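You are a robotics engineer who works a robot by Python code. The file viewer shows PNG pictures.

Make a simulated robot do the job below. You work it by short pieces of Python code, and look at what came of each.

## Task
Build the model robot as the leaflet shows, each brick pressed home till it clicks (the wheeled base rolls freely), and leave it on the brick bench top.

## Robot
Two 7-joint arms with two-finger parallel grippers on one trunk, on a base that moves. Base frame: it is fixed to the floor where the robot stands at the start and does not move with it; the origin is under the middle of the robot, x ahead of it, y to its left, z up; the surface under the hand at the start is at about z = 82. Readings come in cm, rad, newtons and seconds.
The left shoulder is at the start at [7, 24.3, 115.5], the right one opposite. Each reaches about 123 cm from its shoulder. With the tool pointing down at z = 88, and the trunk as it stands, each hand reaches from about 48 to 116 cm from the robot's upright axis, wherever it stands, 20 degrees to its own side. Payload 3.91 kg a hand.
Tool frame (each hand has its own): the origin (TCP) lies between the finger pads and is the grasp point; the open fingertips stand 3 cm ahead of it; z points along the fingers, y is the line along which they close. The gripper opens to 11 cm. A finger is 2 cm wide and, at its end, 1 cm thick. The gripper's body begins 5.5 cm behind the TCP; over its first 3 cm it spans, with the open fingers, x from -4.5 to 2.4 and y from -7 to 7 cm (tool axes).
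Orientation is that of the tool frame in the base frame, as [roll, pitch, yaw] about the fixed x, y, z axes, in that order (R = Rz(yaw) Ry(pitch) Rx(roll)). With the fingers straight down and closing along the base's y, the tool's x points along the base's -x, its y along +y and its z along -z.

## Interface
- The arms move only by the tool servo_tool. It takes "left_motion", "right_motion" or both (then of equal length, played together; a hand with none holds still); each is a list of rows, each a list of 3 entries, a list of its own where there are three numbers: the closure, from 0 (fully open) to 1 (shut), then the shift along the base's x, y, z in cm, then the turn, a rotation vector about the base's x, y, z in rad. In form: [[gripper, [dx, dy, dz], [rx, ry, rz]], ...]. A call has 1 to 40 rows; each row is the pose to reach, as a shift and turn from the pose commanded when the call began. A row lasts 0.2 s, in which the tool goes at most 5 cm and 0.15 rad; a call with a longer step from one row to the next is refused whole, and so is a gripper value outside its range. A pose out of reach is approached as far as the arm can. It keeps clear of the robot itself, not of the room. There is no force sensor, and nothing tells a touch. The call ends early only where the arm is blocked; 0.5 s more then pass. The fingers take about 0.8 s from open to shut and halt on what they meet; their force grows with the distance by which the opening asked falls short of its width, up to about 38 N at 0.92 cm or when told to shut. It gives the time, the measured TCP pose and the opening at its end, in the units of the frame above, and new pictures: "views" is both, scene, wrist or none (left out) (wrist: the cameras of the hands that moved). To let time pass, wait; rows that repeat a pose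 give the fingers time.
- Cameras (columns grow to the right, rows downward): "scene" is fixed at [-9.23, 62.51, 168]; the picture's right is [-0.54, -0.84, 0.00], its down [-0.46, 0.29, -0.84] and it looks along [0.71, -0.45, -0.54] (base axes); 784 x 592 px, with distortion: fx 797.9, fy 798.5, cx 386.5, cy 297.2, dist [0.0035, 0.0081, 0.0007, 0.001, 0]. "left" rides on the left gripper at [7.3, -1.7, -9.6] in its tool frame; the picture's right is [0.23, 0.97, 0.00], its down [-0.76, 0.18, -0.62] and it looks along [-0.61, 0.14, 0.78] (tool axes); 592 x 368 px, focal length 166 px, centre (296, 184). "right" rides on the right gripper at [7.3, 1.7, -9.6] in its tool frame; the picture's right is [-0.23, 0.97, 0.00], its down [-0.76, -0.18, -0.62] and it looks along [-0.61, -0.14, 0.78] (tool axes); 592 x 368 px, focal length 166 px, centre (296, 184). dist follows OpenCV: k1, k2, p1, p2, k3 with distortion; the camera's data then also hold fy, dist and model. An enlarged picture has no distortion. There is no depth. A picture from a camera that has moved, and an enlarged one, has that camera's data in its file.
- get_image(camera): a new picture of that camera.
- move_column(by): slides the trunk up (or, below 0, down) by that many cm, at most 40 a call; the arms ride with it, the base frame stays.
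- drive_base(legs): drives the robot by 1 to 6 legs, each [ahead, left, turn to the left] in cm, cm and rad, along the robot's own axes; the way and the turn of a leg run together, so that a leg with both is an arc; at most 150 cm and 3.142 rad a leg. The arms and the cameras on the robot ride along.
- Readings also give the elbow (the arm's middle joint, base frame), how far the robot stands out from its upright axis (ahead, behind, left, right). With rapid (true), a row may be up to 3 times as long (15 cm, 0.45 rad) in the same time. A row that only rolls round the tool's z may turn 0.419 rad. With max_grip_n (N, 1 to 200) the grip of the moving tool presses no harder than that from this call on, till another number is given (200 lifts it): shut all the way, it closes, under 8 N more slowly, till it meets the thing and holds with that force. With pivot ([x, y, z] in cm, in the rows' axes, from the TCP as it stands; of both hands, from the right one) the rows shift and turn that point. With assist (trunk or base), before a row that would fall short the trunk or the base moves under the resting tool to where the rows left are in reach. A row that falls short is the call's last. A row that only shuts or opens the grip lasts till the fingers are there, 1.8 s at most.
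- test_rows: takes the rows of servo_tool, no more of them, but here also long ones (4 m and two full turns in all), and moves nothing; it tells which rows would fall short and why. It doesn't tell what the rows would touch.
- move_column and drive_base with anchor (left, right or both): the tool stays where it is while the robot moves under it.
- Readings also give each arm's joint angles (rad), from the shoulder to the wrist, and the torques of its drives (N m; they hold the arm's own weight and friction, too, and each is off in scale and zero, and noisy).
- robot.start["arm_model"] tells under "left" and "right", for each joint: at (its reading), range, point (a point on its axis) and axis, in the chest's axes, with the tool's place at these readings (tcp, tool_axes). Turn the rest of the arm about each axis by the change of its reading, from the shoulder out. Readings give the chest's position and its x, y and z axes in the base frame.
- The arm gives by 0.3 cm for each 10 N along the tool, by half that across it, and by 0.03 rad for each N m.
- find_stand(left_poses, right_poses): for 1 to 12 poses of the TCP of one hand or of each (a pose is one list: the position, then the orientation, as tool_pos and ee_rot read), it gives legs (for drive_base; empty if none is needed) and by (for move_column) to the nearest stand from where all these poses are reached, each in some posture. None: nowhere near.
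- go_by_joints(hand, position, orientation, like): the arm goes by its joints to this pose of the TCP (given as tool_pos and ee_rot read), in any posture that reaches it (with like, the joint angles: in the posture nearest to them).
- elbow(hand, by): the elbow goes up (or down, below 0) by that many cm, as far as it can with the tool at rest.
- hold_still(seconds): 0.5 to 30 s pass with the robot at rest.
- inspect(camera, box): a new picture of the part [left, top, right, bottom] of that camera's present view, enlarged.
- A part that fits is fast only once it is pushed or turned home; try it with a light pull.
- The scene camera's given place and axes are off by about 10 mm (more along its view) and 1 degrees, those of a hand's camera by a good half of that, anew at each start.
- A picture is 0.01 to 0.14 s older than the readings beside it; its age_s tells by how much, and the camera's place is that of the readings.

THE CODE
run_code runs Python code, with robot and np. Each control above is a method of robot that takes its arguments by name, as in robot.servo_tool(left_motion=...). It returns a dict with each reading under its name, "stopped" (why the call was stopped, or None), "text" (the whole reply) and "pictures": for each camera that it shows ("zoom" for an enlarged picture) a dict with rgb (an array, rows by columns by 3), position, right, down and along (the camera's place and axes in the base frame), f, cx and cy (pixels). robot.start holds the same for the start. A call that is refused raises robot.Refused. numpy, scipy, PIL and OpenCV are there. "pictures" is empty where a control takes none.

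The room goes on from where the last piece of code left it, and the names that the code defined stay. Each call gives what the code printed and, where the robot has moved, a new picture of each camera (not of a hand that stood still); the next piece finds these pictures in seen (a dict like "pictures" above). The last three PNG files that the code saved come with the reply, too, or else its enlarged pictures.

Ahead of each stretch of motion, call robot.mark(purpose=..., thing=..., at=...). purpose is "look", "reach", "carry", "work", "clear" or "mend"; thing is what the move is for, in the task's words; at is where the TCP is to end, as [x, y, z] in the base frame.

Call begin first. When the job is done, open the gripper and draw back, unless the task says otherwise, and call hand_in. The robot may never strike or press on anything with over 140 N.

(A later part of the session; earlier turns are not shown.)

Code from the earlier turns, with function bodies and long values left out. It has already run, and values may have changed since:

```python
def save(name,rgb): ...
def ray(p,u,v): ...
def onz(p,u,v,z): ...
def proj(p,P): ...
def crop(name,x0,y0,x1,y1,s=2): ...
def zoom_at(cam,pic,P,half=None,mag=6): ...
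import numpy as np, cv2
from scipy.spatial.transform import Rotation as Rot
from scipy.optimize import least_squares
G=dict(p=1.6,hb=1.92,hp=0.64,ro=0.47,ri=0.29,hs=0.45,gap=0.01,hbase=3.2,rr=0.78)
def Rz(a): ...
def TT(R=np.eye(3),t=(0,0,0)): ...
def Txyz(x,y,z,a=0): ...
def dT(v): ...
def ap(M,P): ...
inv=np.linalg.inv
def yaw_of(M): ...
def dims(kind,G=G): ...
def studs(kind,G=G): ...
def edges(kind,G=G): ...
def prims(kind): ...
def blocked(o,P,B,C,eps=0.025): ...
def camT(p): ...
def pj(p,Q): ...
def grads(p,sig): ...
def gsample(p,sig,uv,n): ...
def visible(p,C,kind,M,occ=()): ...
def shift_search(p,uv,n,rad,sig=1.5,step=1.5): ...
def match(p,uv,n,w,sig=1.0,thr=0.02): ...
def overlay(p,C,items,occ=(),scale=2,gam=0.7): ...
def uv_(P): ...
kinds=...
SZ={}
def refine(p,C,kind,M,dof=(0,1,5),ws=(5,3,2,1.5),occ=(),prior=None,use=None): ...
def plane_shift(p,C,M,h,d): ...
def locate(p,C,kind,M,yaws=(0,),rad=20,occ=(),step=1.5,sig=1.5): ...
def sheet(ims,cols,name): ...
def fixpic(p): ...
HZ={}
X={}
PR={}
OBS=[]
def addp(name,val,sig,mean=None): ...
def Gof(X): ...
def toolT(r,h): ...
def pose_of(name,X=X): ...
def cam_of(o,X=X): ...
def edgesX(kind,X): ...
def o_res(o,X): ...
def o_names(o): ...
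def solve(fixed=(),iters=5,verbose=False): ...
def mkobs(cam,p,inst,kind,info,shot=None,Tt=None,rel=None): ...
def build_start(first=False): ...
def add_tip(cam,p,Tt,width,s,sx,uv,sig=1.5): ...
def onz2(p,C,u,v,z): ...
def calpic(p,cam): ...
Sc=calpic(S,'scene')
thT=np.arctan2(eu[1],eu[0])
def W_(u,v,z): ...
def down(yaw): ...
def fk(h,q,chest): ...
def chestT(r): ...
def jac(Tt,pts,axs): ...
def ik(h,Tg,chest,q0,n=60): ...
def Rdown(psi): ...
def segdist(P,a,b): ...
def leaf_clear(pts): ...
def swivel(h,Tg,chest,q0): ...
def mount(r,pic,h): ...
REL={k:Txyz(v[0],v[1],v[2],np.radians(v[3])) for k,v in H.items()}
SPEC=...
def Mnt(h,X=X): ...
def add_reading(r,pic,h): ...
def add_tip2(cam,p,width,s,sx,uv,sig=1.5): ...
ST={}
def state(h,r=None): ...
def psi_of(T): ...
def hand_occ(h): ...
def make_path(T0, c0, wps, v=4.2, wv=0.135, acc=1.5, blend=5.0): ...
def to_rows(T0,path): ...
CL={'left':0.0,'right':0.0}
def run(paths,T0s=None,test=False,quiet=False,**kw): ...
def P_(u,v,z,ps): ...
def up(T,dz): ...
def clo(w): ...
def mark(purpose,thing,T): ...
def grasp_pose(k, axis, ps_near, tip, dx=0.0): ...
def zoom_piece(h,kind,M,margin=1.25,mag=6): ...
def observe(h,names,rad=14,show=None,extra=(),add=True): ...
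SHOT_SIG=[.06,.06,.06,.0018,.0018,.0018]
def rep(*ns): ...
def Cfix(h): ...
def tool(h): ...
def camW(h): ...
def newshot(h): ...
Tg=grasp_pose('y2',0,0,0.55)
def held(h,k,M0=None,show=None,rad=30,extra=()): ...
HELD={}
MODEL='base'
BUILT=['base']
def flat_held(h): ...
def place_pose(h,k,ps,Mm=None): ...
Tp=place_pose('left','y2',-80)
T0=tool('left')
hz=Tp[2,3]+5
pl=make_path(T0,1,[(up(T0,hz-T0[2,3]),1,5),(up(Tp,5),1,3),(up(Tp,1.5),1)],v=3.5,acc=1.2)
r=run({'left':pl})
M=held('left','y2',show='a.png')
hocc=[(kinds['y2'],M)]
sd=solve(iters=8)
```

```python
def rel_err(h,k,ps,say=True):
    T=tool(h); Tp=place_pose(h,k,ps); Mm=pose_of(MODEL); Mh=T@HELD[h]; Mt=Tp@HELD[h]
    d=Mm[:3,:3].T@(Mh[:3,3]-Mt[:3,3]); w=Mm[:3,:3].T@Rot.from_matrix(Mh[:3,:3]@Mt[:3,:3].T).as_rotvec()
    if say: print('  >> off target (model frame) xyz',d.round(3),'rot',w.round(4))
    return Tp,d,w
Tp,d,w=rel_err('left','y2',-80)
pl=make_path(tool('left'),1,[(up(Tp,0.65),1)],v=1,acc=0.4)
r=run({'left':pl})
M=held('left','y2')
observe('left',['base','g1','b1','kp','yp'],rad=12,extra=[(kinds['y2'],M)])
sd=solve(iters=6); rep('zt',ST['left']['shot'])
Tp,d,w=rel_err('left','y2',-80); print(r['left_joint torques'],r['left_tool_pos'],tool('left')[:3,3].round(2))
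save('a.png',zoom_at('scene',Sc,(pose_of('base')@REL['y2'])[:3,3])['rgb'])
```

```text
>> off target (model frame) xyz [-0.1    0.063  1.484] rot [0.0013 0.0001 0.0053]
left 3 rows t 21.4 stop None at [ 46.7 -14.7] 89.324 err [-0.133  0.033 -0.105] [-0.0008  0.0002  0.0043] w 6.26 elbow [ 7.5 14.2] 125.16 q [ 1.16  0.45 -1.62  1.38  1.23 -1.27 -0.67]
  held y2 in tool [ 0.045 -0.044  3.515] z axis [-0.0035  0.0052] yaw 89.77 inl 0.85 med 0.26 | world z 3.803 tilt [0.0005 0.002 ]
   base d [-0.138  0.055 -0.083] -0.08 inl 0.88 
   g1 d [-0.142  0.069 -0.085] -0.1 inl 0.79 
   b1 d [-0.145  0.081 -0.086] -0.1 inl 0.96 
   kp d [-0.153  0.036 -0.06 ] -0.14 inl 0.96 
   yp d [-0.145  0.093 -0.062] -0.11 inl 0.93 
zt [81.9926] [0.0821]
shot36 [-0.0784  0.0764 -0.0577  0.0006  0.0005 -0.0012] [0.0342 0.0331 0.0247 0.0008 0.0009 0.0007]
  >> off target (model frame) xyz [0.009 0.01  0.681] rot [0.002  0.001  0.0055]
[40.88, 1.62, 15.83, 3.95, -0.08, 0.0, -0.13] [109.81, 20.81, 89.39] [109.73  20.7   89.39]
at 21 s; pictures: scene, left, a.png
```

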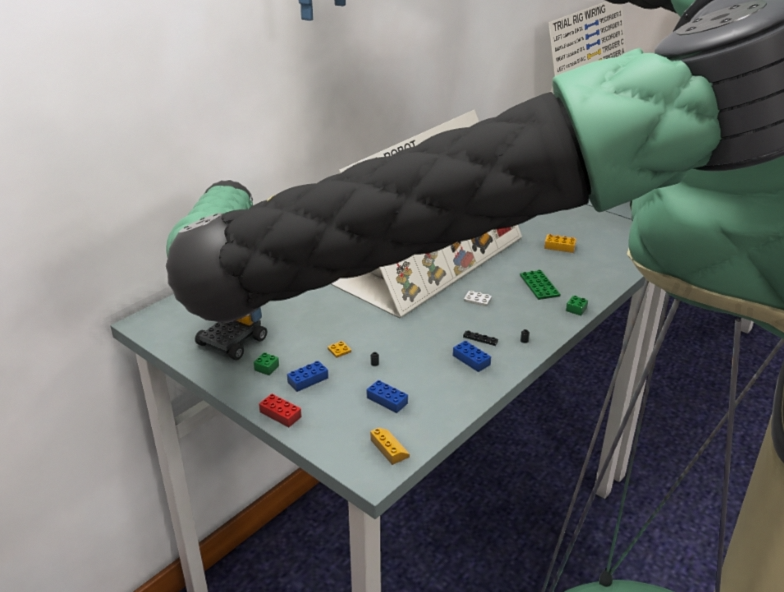

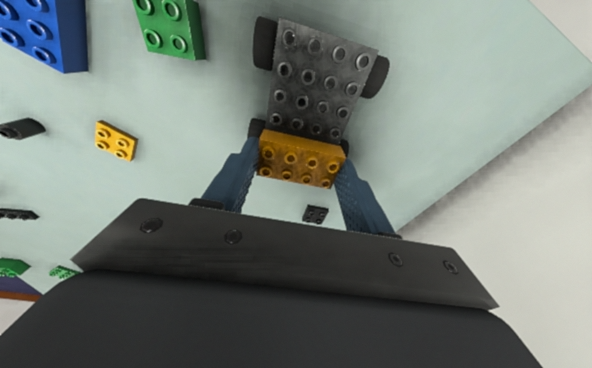

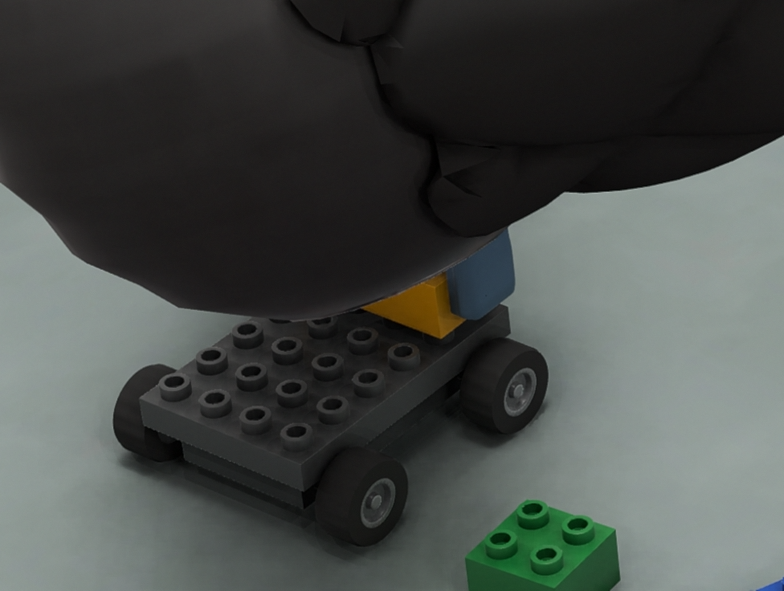

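```python
class _Held(dict):
    def __getitem__(s,h): return Mnt(h)@dT(X[h])@dict.__getitem__(s,h)
    def __setitem__(s,h,M): dict.__setitem__(s,h,inv(Mnt(h)@dT(X[h]))@M)
_o=HELD['left']; HELD=_Held(); HELD['left']=_o
M=held('left','y2'); Tp,d,w=rel_err('left','y2',-80)
mark('work','press the yellow 2x4 brick home',Tp)
z_hover=tool('left')[2,3]; tq0=np.array(r['left_joint torques'])
pl=make_path(tool('left'),1,[(Tp,1)],v=0.4,acc=0.25)
r=run({'left':pl})
def look_model(h,k=None,statics=(),rad=14,show=None,newinst=True,dof=(0,1,5),parts=None):
    # re-measure the hand against things that have not moved, then the model (which may have rolled) and the held piece
    global MODEL,sd
    hocc=[]
    if k: M=held(h,k); hocc=[(kinds[k],M)]
    Mm=pose_of(MODEL); mocc=[(kinds[b_],Mm@REL[b_]) for b_ in BUILT]
    if statics: observe(h,statics,rad=rad,extra=hocc+mocc); sd=solve(iters=4)
    return fit_model(h,k,rad,show,parts)
def fit_model(h,k,rad=14,show=None,parts=None):
    global MODEL,sd
    C=camW(h); Mm=pose_of(MODEL); hocc=[hand_occ(h)]+([(kinds[k],tool(h)@HELD[h])] if k else []); got=[]; ims=[]
    for b_ in (parts or BUILT):
        occ=hocc+[(kinds[c_],Mm@REL[c_]) for c_ in BUILT if c_!=b_]; M0=Mm@REL[b_]
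        if len(visible(ST[h]['pic'],C,kinds[b_],M0,occ)[0])<70: continue
        p=zoom_piece(h,kinds[b_],M0)
        M=locate(p,C,kinds[b_],M0,rad=rad,occ=occ)
        if M is None: continue
        occ=hocc+[(kinds[c_],M@inv(REL[b_])@REL[c_]) for c_ in BUILT if c_!=b_]
        M,info=refine(p,C,kinds[b_],M,dof=(0,1,2,5) if kinds[b_]!='rnd' else (0,1,2),ws=(4,3,2,1.5),occ=occ)
        if info is None: continue
        D=inv(Mm)@M; good=info['inl']>0.55
        print('   part',b_,'d',(D[:3,3]-REL[b_][:3,3]).round(3),np.degrees(yaw_of(inv(M0)@M)).round(2),'inl',round(info['inl'],2),'N',info['N'],'' if good else 'REJECTED')
        if good: got.append((b_,p,info,M))
        ims.append(overlay(p,C,[(kinds[b_],M)],occ=occ,scale=1))
    if show and ims: sheet(ims,3,show)
    if got:
        n='model%d'%len(X); addp(n,X[MODEL],[.5,.5,.05]); 
        for b_,p,info,M in got: OBS.append(mkobs(h,p,n,kinds[b_],info,newshot(h),ST[h]['Tt0'],rel=REL[b_]))
        old=pose_of(MODEL); MODEL=n; sd=solve(iters=5); D=inv(old)@pose_of(n)
        print('   model moved',D[:2,3].round(3),np.degrees(yaw_of(D)).round(2),'now',uv_(pose_of(n)[:3,3]))
    return got
def force(h,r,tq0):
    Tt,pts,axs=fk(h,r[h+'_joint angles'],chestT(r)); Jv=np.cross(axs,Tt[:3,3]-pts)/100
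    return np.linalg.lstsq(Jv[:4],-(np.array(r[h+'_joint torques'])-tq0)[:4],rcond=None)[0].round(1)
look_model('left','y2',['g1','b1','kp','yp'])
Tp,d,w=rel_err('left','y2',-80); print('dz',tool('left')[2,3]-z_hover,'F',force('left',r,tq0))
save('a.png',zoom_at('scene',Sc,(pose_of('base')@REL['y2'])[:3,3])['rgb'])
```

```text
held y2 in tool [ 0.042 -0.04   3.524] z axis [-0.0043  0.0049] yaw 89.77 inl 0.85 med 0.24 | world z 3.872 tilt [0.0014 0.001 ]
  >> off target (model frame) xyz [0.006 0.006 0.672] rot [0.0017 0.0002 0.0055]
left 4 rows t 22.4 stop None at [ 46.7 -14.6] 89.088 err [-0.107  0.129  0.371] [-0.0032  0.0038 -0.0029] w 6.26 elbow [ 7.8 14.2] 124.8 q [ 1.16  0.44 -1.62  1.36  1.23 -1.26 -0.68]
  held y2 in tool [ 0.04  -0.042  3.526] z axis [-0.0032  0.0057] yaw 89.79 inl 0.87 med 0.27 | world z 3.569 tilt [0.004  0.0044]
   g1 d [-0.142  0.135  0.012] -0.03 inl 0.81 
   b1 d [-0.149  0.134 -0.001] -0.05 inl 0.96 
   kp d [-0.147  0.115  0.004] -0.03 inl 0.98 
   yp d [-0.142  0.146  0.025] -0.04 inl 0.94 
   part base d [-0.045 -0.029 -0.02 ] -0.05 inl 0.86 N 762 
   model moved [-0.046 -0.033] -0.05 now [ 46.3 -11.6]
  >> off target (model frame) xyz [0.026 0.015 0.372] rot [ 0.0052  0.0011 -0.0021]
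dz -0.3026543663922183 F [ 1.3 -2.7  4.4]
at 23 s; pictures: scene, left, a.png
```

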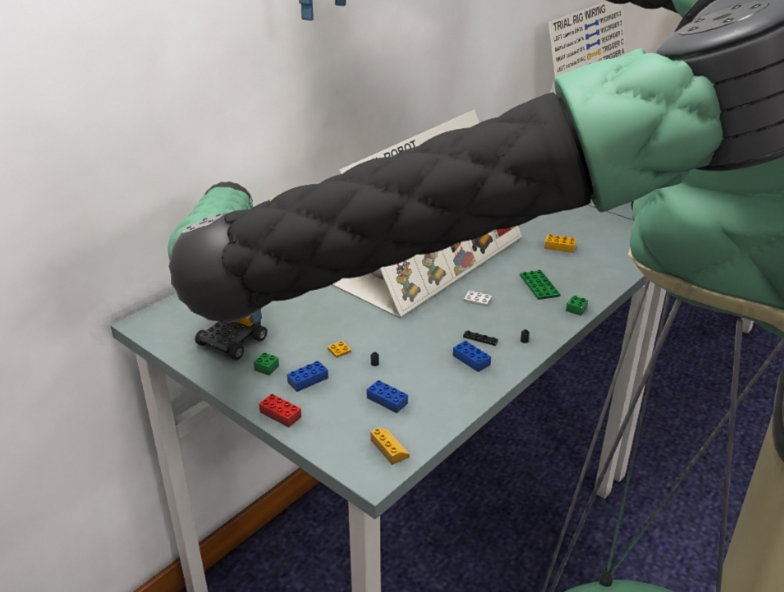

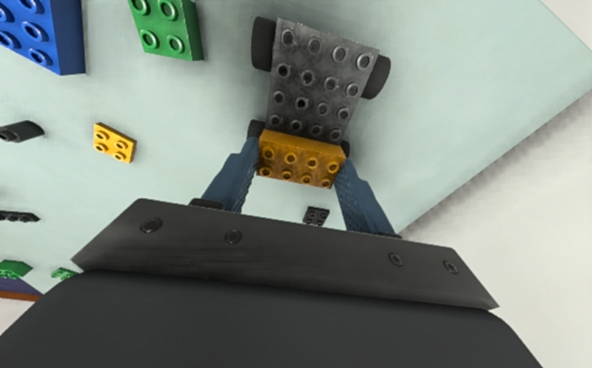

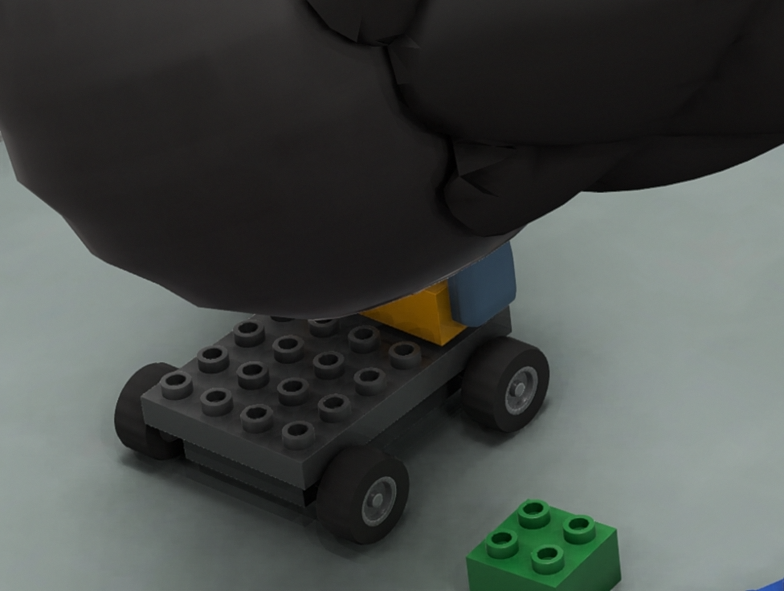

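```python
def push(h,dz,n=3,hold=1,dxy=(0,0)):
    T=tool(h); pl=[(TT(t=np.array([dxy[0],dxy[1],-dz])*(i+1)/n)@T,CL[h]) for i in range(n)]; pl+=[pl[-1]]*hold
    return run({h:pl})
r=push('left',0.4,n=2,hold=0)
look_model('left','y2',['g1','b1','kp','yp'])
Tp,d,w=rel_err('left','y2',-80); print('dz',tool('left')[2,3]-z_hover,'F',force('left',r,tq0))
save('a.png',zoom_at('scene',Sc,(pose_of('base')@REL['y2'])[:3,3])['rgb'])
```

```text
left 2 rows t 23.5 stop None at [ 46.8 -14.6] 89.07 err [-0.085  0.051  0.383] [-0.0014 -0.0001 -0.0001] w 6.26 elbow [ 7.6 13.9] 124.59 q [ 1.15  0.44 -1.62  1.36  1.23 -1.26 -0.69]
  held y2 in tool [ 0.027 -0.037  3.551] z axis [-0.0035  0.0056] yaw 89.78 inl 0.87 med 0.28 | world z 3.552 tilt [0.0041 0.0044]
   g1 d [-0.115  0.097  0.014] -0.06 inl 0.82 
   b1 d [-0.12   0.097  0.007] -0.04 inl 0.96 
   kp d [-0.112  0.078  0.003] -0.03 inl 0.98 
   yp d [-0.11   0.113  0.034] -0.05 inl 0.96 
   part base d [-0.055 -0.002 -0.012] 0.0 inl 0.85 N 761 
   model moved [-0.054 -0.002] 0.0 now [ 46.3 -11.6]
  >> off target (model frame) xyz [0.022 0.006 0.347] rot [ 0.0054  0.0013 -0.0018]
dz -0.32710156449334704 F [ 1.  -3.9 10.2]
at 23 s; pictures: scene, a.png
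```

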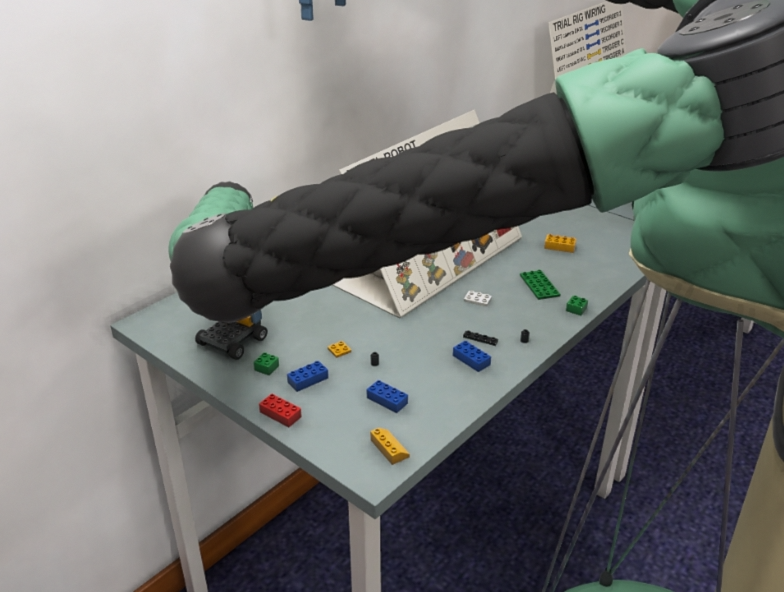

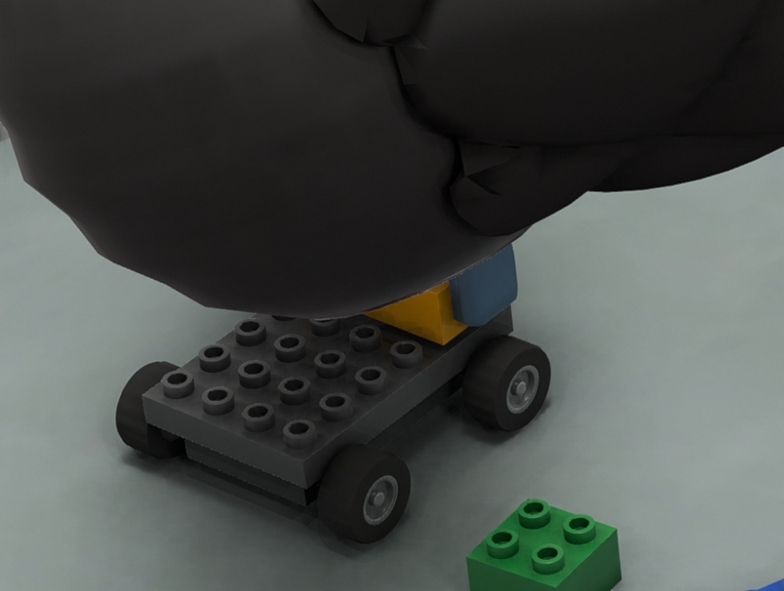

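```python
r=push('left',0.6,n=2,hold=0)
look_model('left','y2',['g1','b1','kp','yp'])
Tp,d,w=rel_err('left','y2',-80); print('dz',tool('left')[2,3]-z_hover,'F',force('left',r,tq0),r['left_joint torques'],r['trunk travel left (down, up)'])
save('a.png',zoom_at('scene',Sc,(pose_of('base')@REL['y2'])[:3,3])['rgb'])
```

```text
left 2 rows t 24.2 stop None at [ 46.8 -14.8] 88.941 err [-0.001 -0.051  0.48 ] [ 0.0003  0.0001 -0.0016] w 6.26 elbow [ 7.9 13.8] 124.42 q [ 1.15  0.44 -1.62  1.35  1.23 -1.26 -0.69]
  held y2 in tool [ 0.015 -0.034  3.563] z axis [-0.0021  0.0046] yaw 89.78 inl 0.88 med 0.28 | world z 3.421 tilt [0.0029 0.0041]
   g1 d [ 0.013 -0.058  0.194] -0.11 inl 0.82 
   b1 d [-0.003 -0.056  0.179] -0.05 inl 0.96 
   kp d [ 0.01  -0.095  0.161] -0.12 inl 0.95 
   yp d [ 0.001 -0.042  0.195] -0.05 inl 0.93 
   part base d [ 0.025 -0.006 -0.015] 0.0 inl 0.87 N 758 
   model moved [ 0.026 -0.005] -0.0 now [ 46.3 -11.6]
  >> off target (model frame) xyz [0.013 0.006 0.043] rot [ 0.0042  0.0027 -0.0024]
dz -0.6170603704824487 F [-3.9 -4.5 18.9] [29.67, 5.5, 8.39, -1.52, -0.99, 0.79, -0.19] [-89.8, 4.2]
at 24 s; pictures: scene, left, a.png
```

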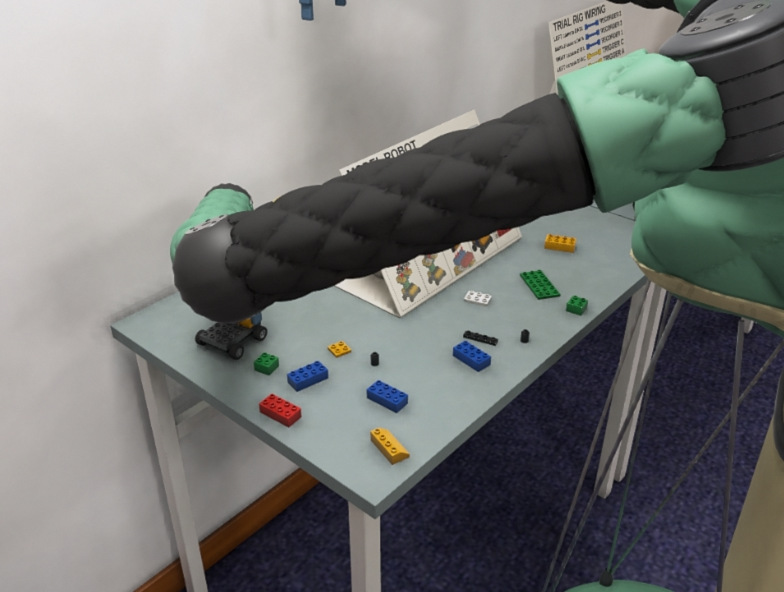

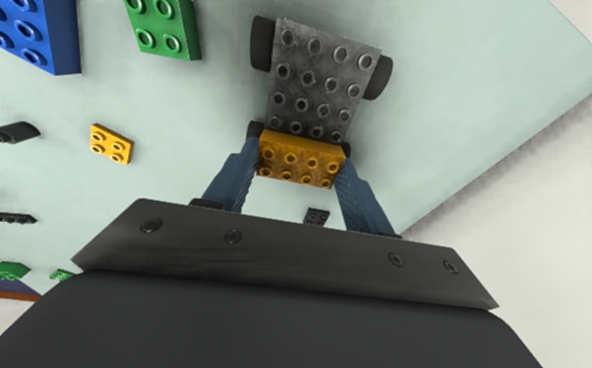

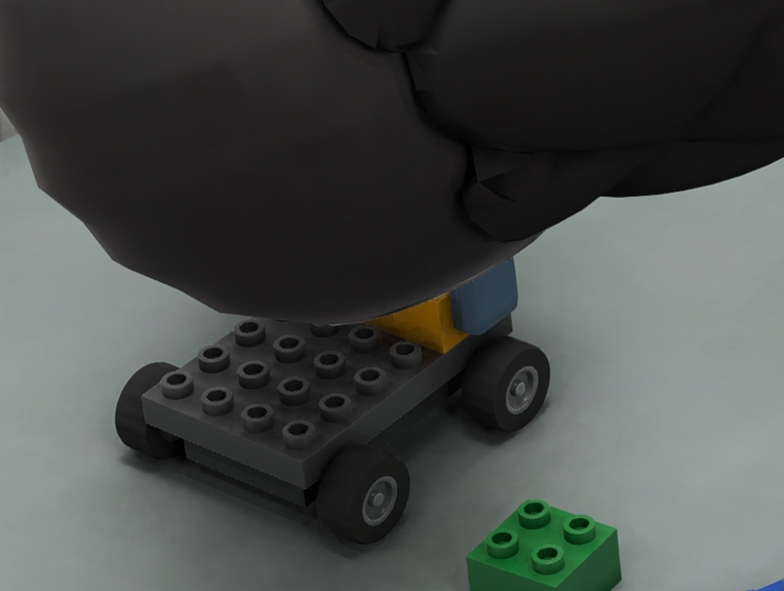

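```python
r=push('left',0.4,n=2,hold=0)
look_model('left','y2',['g1','b1','kp','yp'])
Tp,d,w=rel_err('left','y2',-80); print('dz',tool('left')[2,3]-z_hover,'F',force('left',r,tq0),r['left_joint torques'])
p=zoom_at('scene',Sc,(pose_of('base')@REL['y2'])[:3,3])
save('a.png',cv2.resize((255*(p['rgb'][230:450,300:600]/255.)**.6).astype(np.uint8),None,fx=4,fy=4,interpolation=cv2.INTER_CUBIC))
p=zoom_piece('left','b24',tool('left')@HELD['left'],margin=1.4); save('b.png',cv2.resize((255*(p['rgb']/255.)**.6).astype(np.uint8),None,fx=2,fy=2,interpolation=cv2.INTER_CUBIC))
```

```text
left 2 rows t 24.8 stop None at [ 46.9 -15. ] 88.739 err [ 0.131 -0.27   0.367] [0.0016 0.0008 0.0006] w 6.26 elbow [ 8.  13.8] 124.08 q [ 1.15  0.44 -1.62  1.35  1.23 -1.26 -0.69]
  held y2 in tool [ 0.019 -0.033  3.555] z axis [-0.0026  0.0037] yaw 89.77 inl 0.85 med 0.27 | world z 3.212 tilt [0.0028 0.0019]
   g1 d [ 0.089 -0.161  0.023] 0.12 inl 0.72 
   b1 d [ 0.069 -0.191 -0.018] 0.08 inl 0.94 
   kp d [ 0.097 -0.178 -0.064] 0.01 inl 0.98 
   yp d [ 0.095 -0.158  0.   ] 0.08 inl 0.92 
   part base d [-0.116 -0.008 -0.008] -0.01 inl 0.85 N 759 
   model moved [-0.115 -0.007] -0.01 now [ 46.3 -11.7]
  >> off target (model frame) xyz [0.015 0.005 0.038] rot [ 0.0027  0.0014 -0.0024]
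dz -0.6261304944631689 F [-3.6 -5.1 24.1] [25.96, 6.41, 5.53, -2.55, -1.45, 1.07, -0.24]
at 25 s; pictures: scene, a.png, b.png
```

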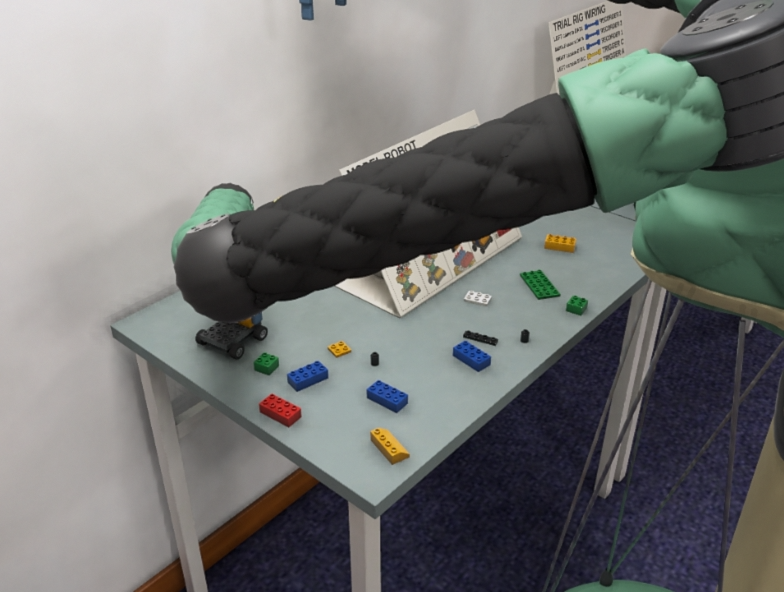

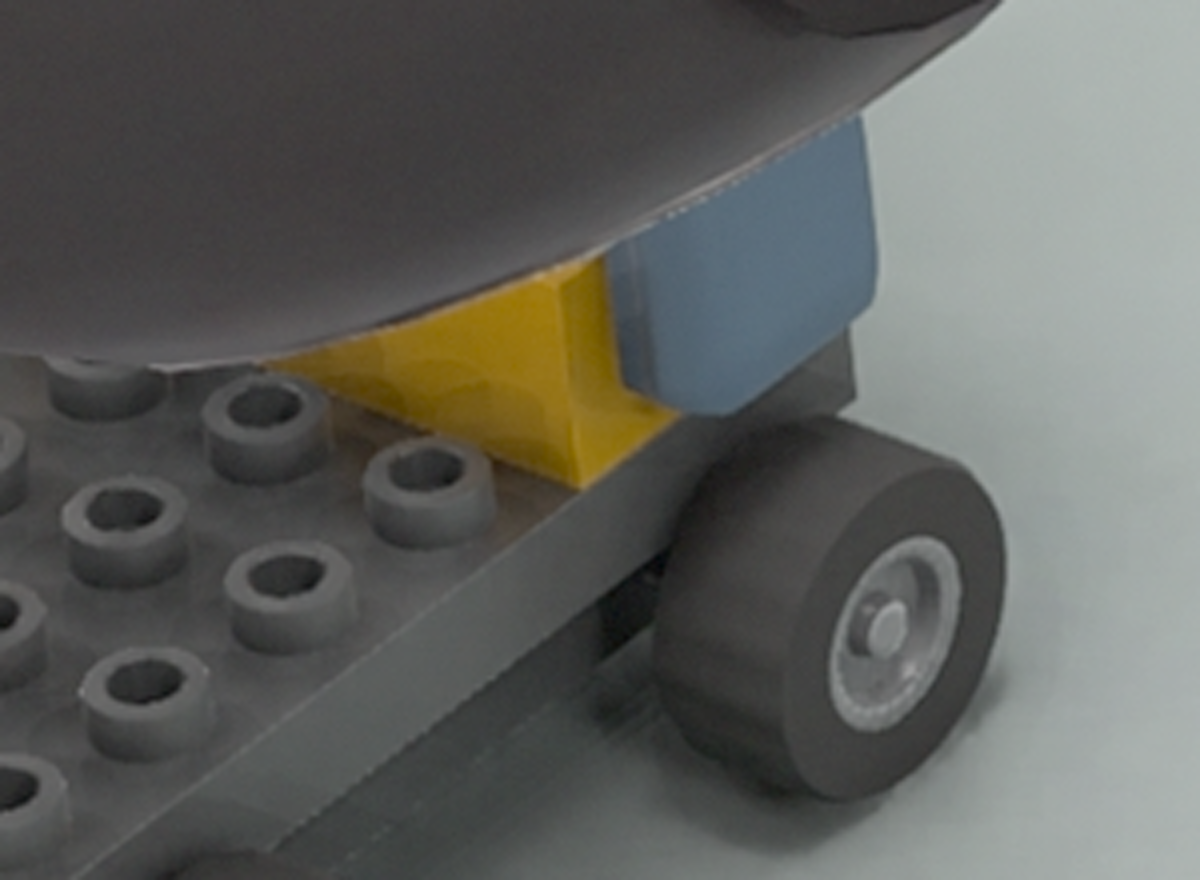

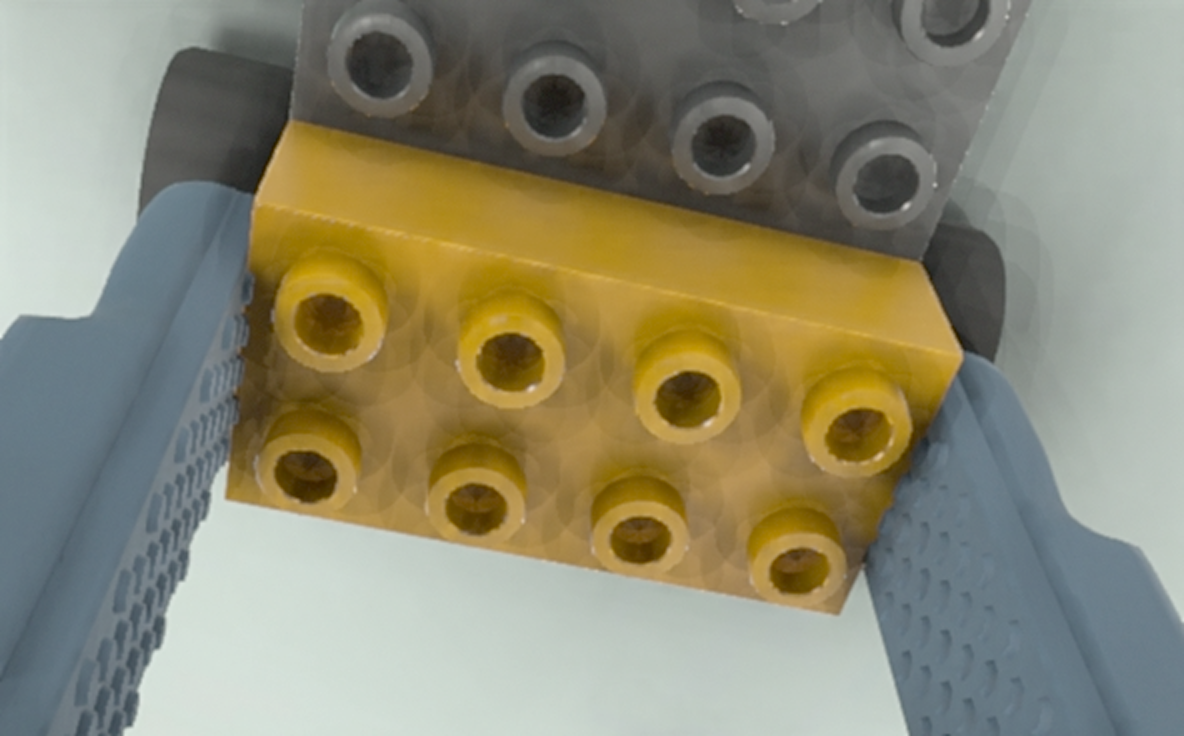

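```python
def release(h,k,unload,wopen,rise=3.5):
    T=tool(h); c=clo(wopen); U=up(T,unload)
    pl=[(up(T,unload*.55),1.0),(U,1.0),(U,1.0),(U,c)]+make_path(U,c,[(up(U,rise),c)],v=2.0,acc=1.0)
    mark('clear','model robot',up(T,rise))
    r=run({h:pl}); 
    if k not in BUILT: BUILT.append(k)
    return r
r=release('left','y2',1.4,8.2)
got=look_model('left',None,['g1','b1','kp','yp'],rad=20,show='a.png')
```

```text
left 8 rows t 27.1 stop None at [ 46.8 -14.7] 92.241 err [-0.12   0.167 -1.422] [ 0.0016  0.0012 -0.0017] w 8.25 elbow [ 7.8 15. ] 125.88 q [ 1.18  0.46 -1.6   1.41  1.24 -1.31 -0.67]
   g1 d [-0.036  0.121 -0.052] -0.04 inl 0.76 
   b1 d [-0.064  0.118 -0.104] -0.01 inl 0.97 
   kp d [-0.021  0.049 -0.13 ] -0.12 inl 0.96 
   yp d [-0.073  0.106 -0.118] -0.07 inl 0.92 
   part base d [ 0.217 -0.079  0.   ] -0.01 inl 0.86 N 767 
   part y2 d [ 0.235 -0.075  0.055] -0.02 inl 0.91 N 475 
   model moved [ 0.214 -0.079] 0.02 now [ 46.3 -11.5]
at 27 s; pictures: scene, left, a.png
```

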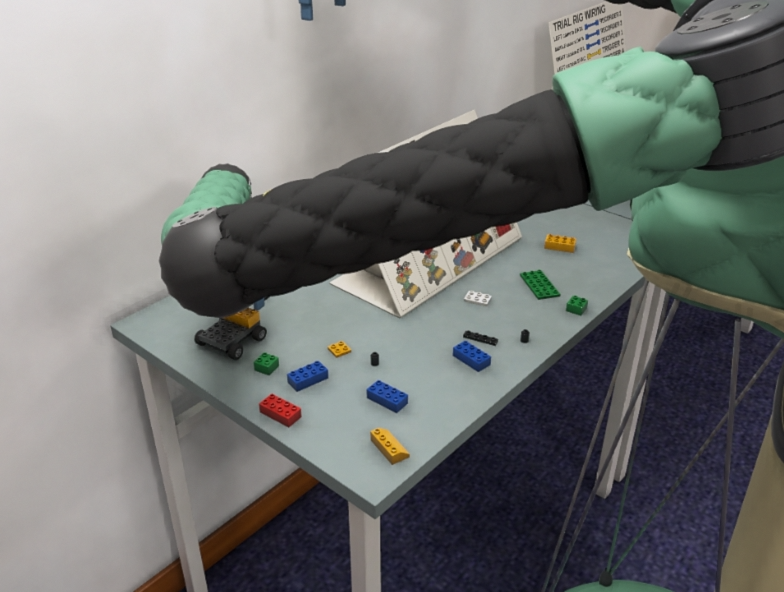

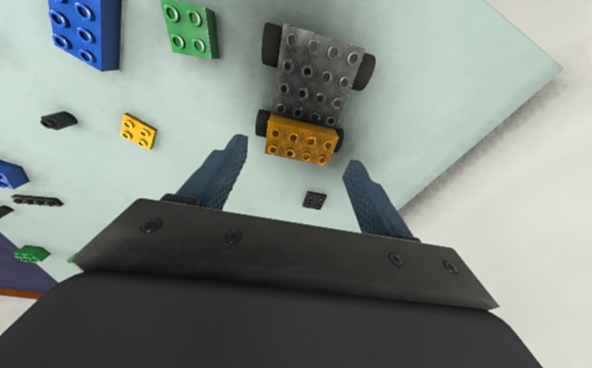

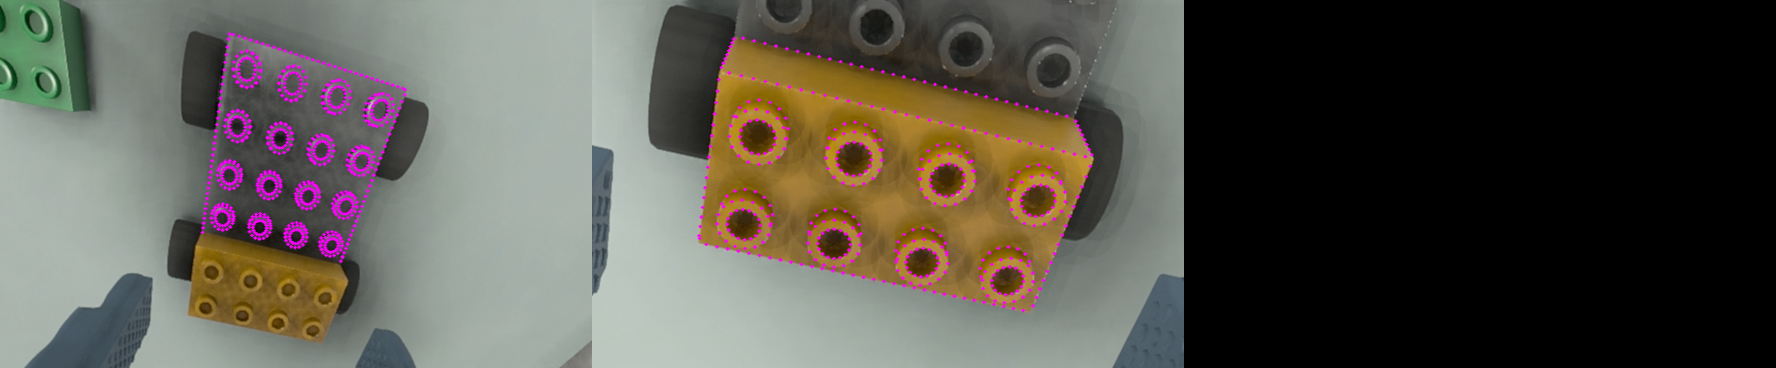

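```python
def grads(p,sig):
    key=('h',sig)
    if key not in p:
        raw=p['rgb'].astype(np.float32); im=cv2.GaussianBlur(raw,(0,0),sig); nm=cv2.GaussianBlur(raw,(0,0),9)+14
        p[key]=(cv2.Sobel(im,cv2.CV_32F,1,0,ksize=1)/2*sig/nm,cv2.Sobel(im,cv2.CV_32F,0,1,ksize=1)/2*sig/nm)
    return p[key]
def geom_fit(items,iters=3):
    # items: (pic, C, kind, M, occ); free x,y,z,yaw for each, shared sizes
    keys=['hb','hp','ro','ri','hs','gap']
    for it in range(iters):
        ob=[]
        for j,(p,C,kd,M,occ) in enumerate(items):
            M,info=refine(p,C,kd,M,dof=(0,1,2,5),ws=(3,2.5,2),occ=occ); items[j]=(p,C,kd,M,occ); ob.append(info)
        def f(x):
            g=dict(G); g.update(zip(keys,x[:6])); out=[]; E={}
            for j,((p,C,kd,M,occ),o) in enumerate(zip(items,ob)):
                if kd not in E: E[kd]=edges(kd,g)[0]
                v=x[6+4*j:10+4*j]; out.append(((pj(p,ap(inv(C)@M@Txyz(*v),E[kd][o['idx']]))-o['q'])*o['n']).sum(1))
            return np.concatenate(out)
        s=least_squares(f,np.r_[[G[k] for k in keys],np.zeros(4*len(items))],loss='cauchy',f_scale=0.7,x_scale=0.02,max_nfev=15)
        G.update(zip(keys,s.x[:6])); print(dict(zip(keys,s.x[:6].round(4))),np.median(np.abs(s.fun)).round(3))
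        for j,(p,C,kd,M,occ) in enumerate(items): items[j]=(p,C,kd,M@Txyz(*s.x[6+4*j:10+4*j]),occ)
    return items
G0=dict(G)
C=camW('left'); Mm=pose_of(MODEL); ho=[hand_occ('left')]
close=[(zoom_piece('left',kinds[k],pose_of(k)),C,kinds[k],pose_of(k),ho) for k in('g1','b1','kp','yp','c1') if k!='c1']
close.append((zoom_piece('left','b24',Mm@REL['y2']),C,'b24',Mm@REL['y2'],ho+[('base',Mm)]))
print('left close'); geom_fit(close); Gc=dict(G)
G.update(G0); print('scene'); geom_fit([(p,camT(p)@dT(X['scene']),kinds[k],pose_of(k),[]) for k,p in SZ.items() if k in('g1','b1','red','b2','b3','gp','w1','yp','y1','g2')]); Gs=dict(G)
G.update(G0); print('right'); geom_fit([(p,camT(p)@dT(X['right']),kinds[k[1]],M,[]) for k,(p,M) in HZ.items() if k[0]=='right' and k[1] in('w1','gp','g2','yp','g1','b1')]); Gr=dict(G)
G.update(G0); print(G0)
```

```text
left close
{'hb': np.float64(1.8782), 'hp': np.float64(0.602), 'ro': np.float64(0.4618), 'ri': np.float64(0.2914), 'hs': np.float64(0.4208), 'gap': np.float64(0.0285)} 0.261
{'hb': np.float64(1.8796), 'hp': np.float64(0.6026), 'ro': np.float64(0.4621), 'ri': np.float64(0.2919), 'hs': np.float64(0.4205), 'gap': np.float64(0.0282)} 0.27
{'hb': np.float64(1.879), 'hp': np.float64(0.6026), 'ro': np.float64(0.4622), 'ri': np.float64(0.2919), 'hs': np.float64(0.4205), 'gap': np.float64(0.0281)} 0.269
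scene
{'hb': np.float64(1.882), 'hp': np.float64(0.5963), 'ro': np.float64(0.4588), 'ri': np.float64(0.284), 'hs': np.float64(0.4237), 'gap': np.float64(0.0278)} 0.167
{'hb': np.float64(1.882), 'hp': np.float64(0.597), 'ro': np.float64(0.4588), 'ri': np.float64(0.284), 'hs': np.float64(0.4237), 'gap': np.float64(0.0278)} 0.165
{'hb': np.float64(1.882), 'hp': np.float64(0.5977), 'ro': np.float64(0.4588), 'ri': np.float64(0.284), 'hs': np.float64(0.4237), 'gap': np.float64(0.0278)} 0.165
right
{'hb': np.float64(1.818), 'hp': np.float64(0.6749), 'ro': np.float64(0.4622), 'ri': np.float64(0.2778), 'hs': np.float64(0.4276), 'gap': np.float64(0.0444)} 0.712
{'hb': np.float64(1.7961), 'hp': np.float64(0.6911), 'ro': np.float64(0.4623), 'ri': np.float64(0.2702), 'hs': np.float64(0.4372), 'gap': np.float64(0.053)} 0.71
{'hb': np.float64(1.7862), 'hp': np.float64(0.6957), 'ro': np.float64(0.4633), 'ri': np.float64(0.2644), 'hs': np.float64(0.4407), 'gap': np.float64(0.0617)} 0.701
{'p': 1.6, 'hb': np.float64(1.878779789725508), 'hp': np.float64(0.5944556660084273), 'ro': np.float64(0.4598992806031205), 'ri': np.float64(0.2869021262955244), 'hs': np.float64(0.4220028244462627), 'gap': np.float64(0.03012531960897795), 'hbase': np.float64(3.1729408658600047), 'rr': np.float64(0.7604202856145416)}
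at 27 s; pictures: 176_zoom.png, 177_zoom.png, 178_zoom.png
```

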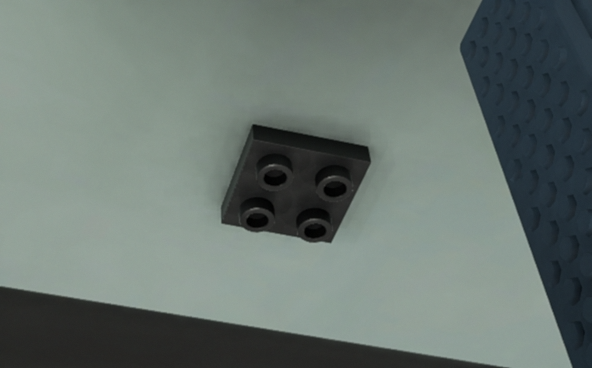

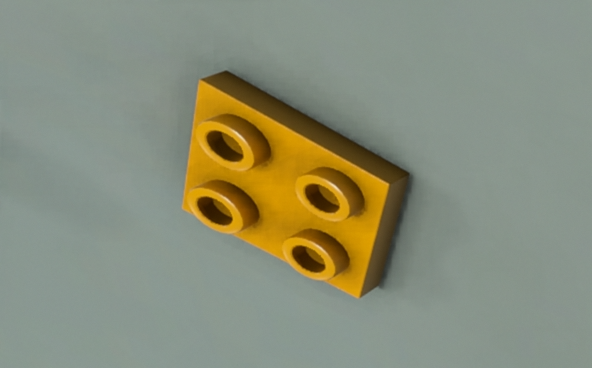

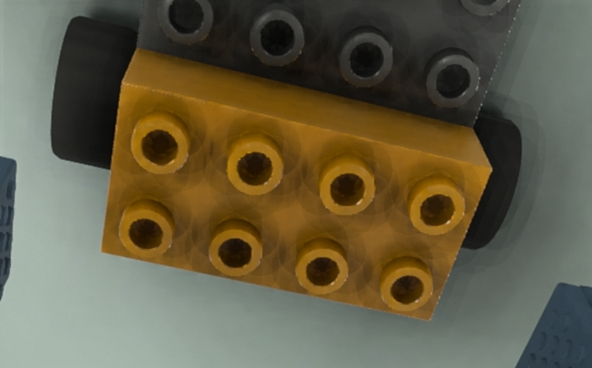

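```python
for k in REL:
    if k!='base': REL[k][2,3]+=0.04
sd=solve(iters=5); rep('zt','G','left')
def statics_near(h,n=5,excl=()):
    out=[]; C=camW(h); pic=ST[h]['pic']
    for k in kinds:
        if k in BUILT or k in excl or k in TAKEN: continue
        M=pose_of(k); Q=ap(inv(C),M[:3,3][None]+[0,0,1])
        if Q[0,2]<3: continue
        u=pj(pic,Q)[0]
        if 15<u[0]<577 and 10<u[1]<260 and not blocked(ap(inv(tool(h)),C[:3,3][None])[0],ap(inv(tool(h)),M[:3,3][None]+[0,0,1]),*hand_occ(h)[0])[0]: out.append((np.linalg.norm(Q)+(15 if kinds[k]=='rnd' else 0),k))
    return [k for d,k in sorted(out)[:n] if d<60]
TAKEN={'y2'}
def model_occ(): Mm=pose_of(MODEL); return [(kinds[b_],Mm@REL[b_]) for b_ in BUILT]
def after_grasp(h,k,show='a.png'):
    global sd
    TAKEN.add(k); st=statics_near(h)
    if st: observe(h,st,rad=22,extra=[(kinds[k],pose_of(k))]+model_occ()); sd=solve(iters=4)
    M=held(h,k,pose_of(k),show=show,rad=36); flat_held(h); return M
def pick(h,k,axis,ps,tip,wopen,thing,via=(),over=4.0,dx=0.0,close=True,test=False):
    Tg=grasp_pose(k,axis,ps,tip,dx); c=clo(wopen)
    pl=make_path(tool(h),CL[h],[(v_ if isinstance(v_,tuple) else (v_,c,8)) for v_ in via]+[(up(Tg,over+2),c,3),(Tg,c)],v=4.0,acc=1.1)
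    if close: pl+=[(Tg,c),(Tg,1.0)]
    if test: return run({h:pl},test=True)
    mark('reach',thing,Tg); return run({h:pl})
pick('left','b2',0,-80,0.55,8.4,'',test=True)
r=pick('left','b2',0,-80,0.55,8.4,'blue 2x4 brick (step 2)')
M=after_grasp('left','b2')
```

```text
zt [81.9638] [0.0675]
G [1.8792 0.5947 0.46   0.2869 0.4221 0.0298 3.1751 0.7605] [0.0016 0.0017 0.0004 0.0004 0.0008 0.0006 0.0038 0.0021]
left [-0.1933  0.2215  0.7515  0.0066 -0.003  -0.009 ] [0.0204 0.031  0.065  0.0006 0.0007 0.0008]
16 rows: every row is in reach
left 16 rows t 32.3 stop None at [ 14. -18.] 85.615 err [0.149 0.062 0.102] [ 0.0012 -0.0034 -0.004 ] w 6.25 elbow [-6.7 24.9] 121.58 q [ 1.    0.75 -1.79  2.06  0.87 -1.27 -0.3 ]
   b1 d [ 0.17  -0.014  0.175] -0.12 inl 0.98 
   yp d [0.096 0.006 0.206] -0.07 inl 0.96 
  held b2 in tool [-0.129 -0.022  3.494] z axis [0.0058 0.0031] yaw 90.02 inl 0.83 med 0.21 | world z 0.033 tilt [-0.0016  0.0068]
at 32 s; pictures: scene, left, a.png
```

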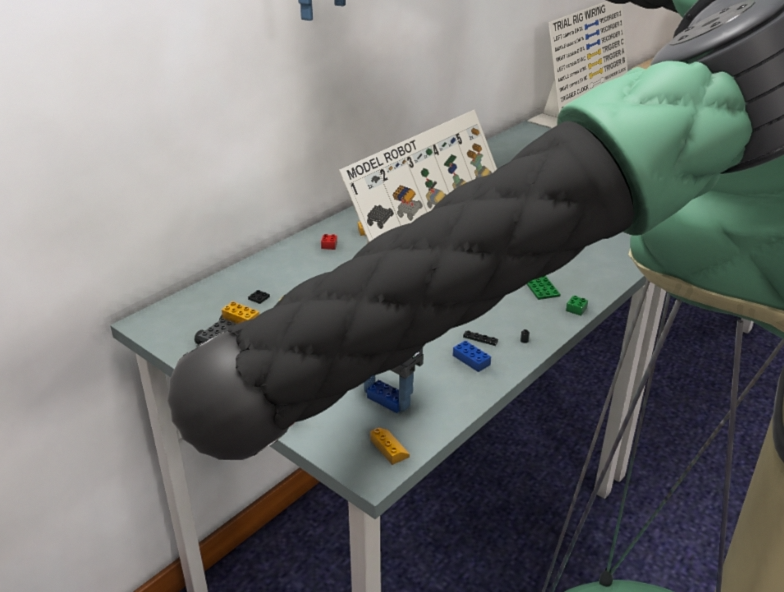

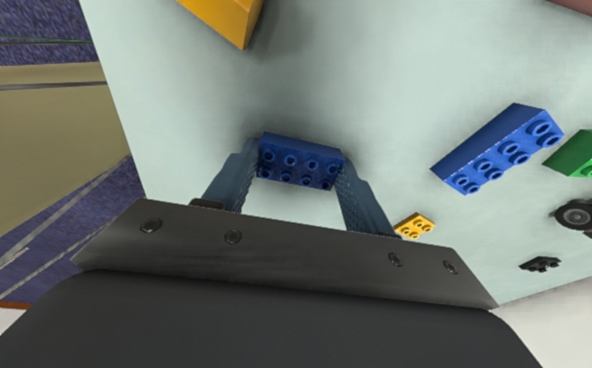

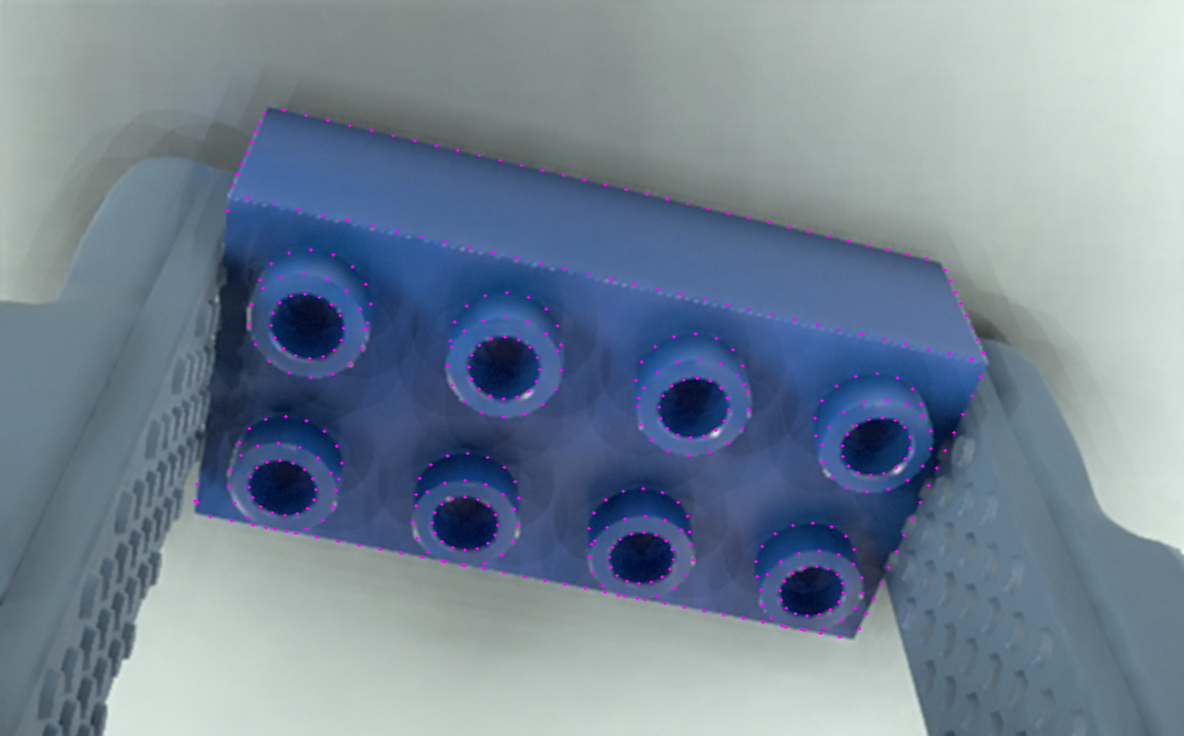

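```python
def mshift(T,dx=0,dy=0,dz=0): return TT(t=pose_of(MODEL)[:3,:3]@np.array([dx,dy,dz]))@T
def carry(h,k,ps,thing,hover=0.9,off=(0,0),over=4.5,via=(),lift=None,test=False,v=4.0):
    Tp=place_pose(h,k,ps); T0=tool(h); Th=mshift(Tp,*off,0)
    lift=Th[2,3]+over-T0[2,3] if lift is None else lift
    wps=[(up(T0,lift),1,max(3,min(lift-3,12)))]+[(v_ if isinstance(v_,tuple) else (v_,1,8)) for v_ in via]+[(up(Th,over),1,2.0),(up(Th,hover),1)]
    pl=make_path(T0,1,wps,v=v,acc=1.0)
    if test: return run({h:pl},test=True)
    mark('carry',thing,Tp); return run({h:pl})
def measure(h,k,ps,show='b.png',rad=20,parts=None):
    global sd
    M=held(h,k,rad=12); st=statics_near(h,4)
    if st: observe(h,st,rad=rad,extra=[(kinds[k],M)]+model_occ()); sd=solve(iters=4)
    fit_model(h,k,rad,show,parts)
    return rel_err(h,k,ps)
r=carry('left','b2',-80,'blue 2x4 brick onto the wheeled base',off=(0.4,0))
Tp,d,w=measure('left','b2',-80)
```

```text
left 15 rows t 36.4 stop None at [ 46.2 -11. ] 89.576 err [-0.079 -0.095 -0.008] [ 0.0009 -0.0012  0.0024] w 6.24 elbow [ 6.1 16.5] 125.47 q [ 1.16  0.5  -1.62  1.39  1.24 -1.26 -0.7 ]
  held b2 in tool [-0.125 -0.029  3.489] z axis [0.005  0.0053] yaw 90.12 inl 0.75 med 0.34 | world z 4.137 tilt [-0.0011  0.006 ]
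   g1 d [-0.005 -0.066  0.019] -0.05 inl 0.9 
   b1 d [-0.03  -0.096 -0.041] 0.0 inl 0.95 
   yp d [-0.025 -0.09  -0.031] -0.05 inl 0.94 
   c1 d [-0.018 -0.082 -0.033] 0.0 inl 0.77 
   part base d [-0.013  0.014 -0.018] 0.01 inl 0.87 N 399 
   part y2 d [-0.012  0.007 -0.039] -0.04 inl 0.88 N 386 
   model moved [-0.005  0.001] -0.01 now [ 46.3 -11.5]
  >> off target (model frame) xyz [0.424 0.047 0.931] rot [0.0019 0.0058 0.0007]
at 36 s; pictures: scene, left, b.png
```

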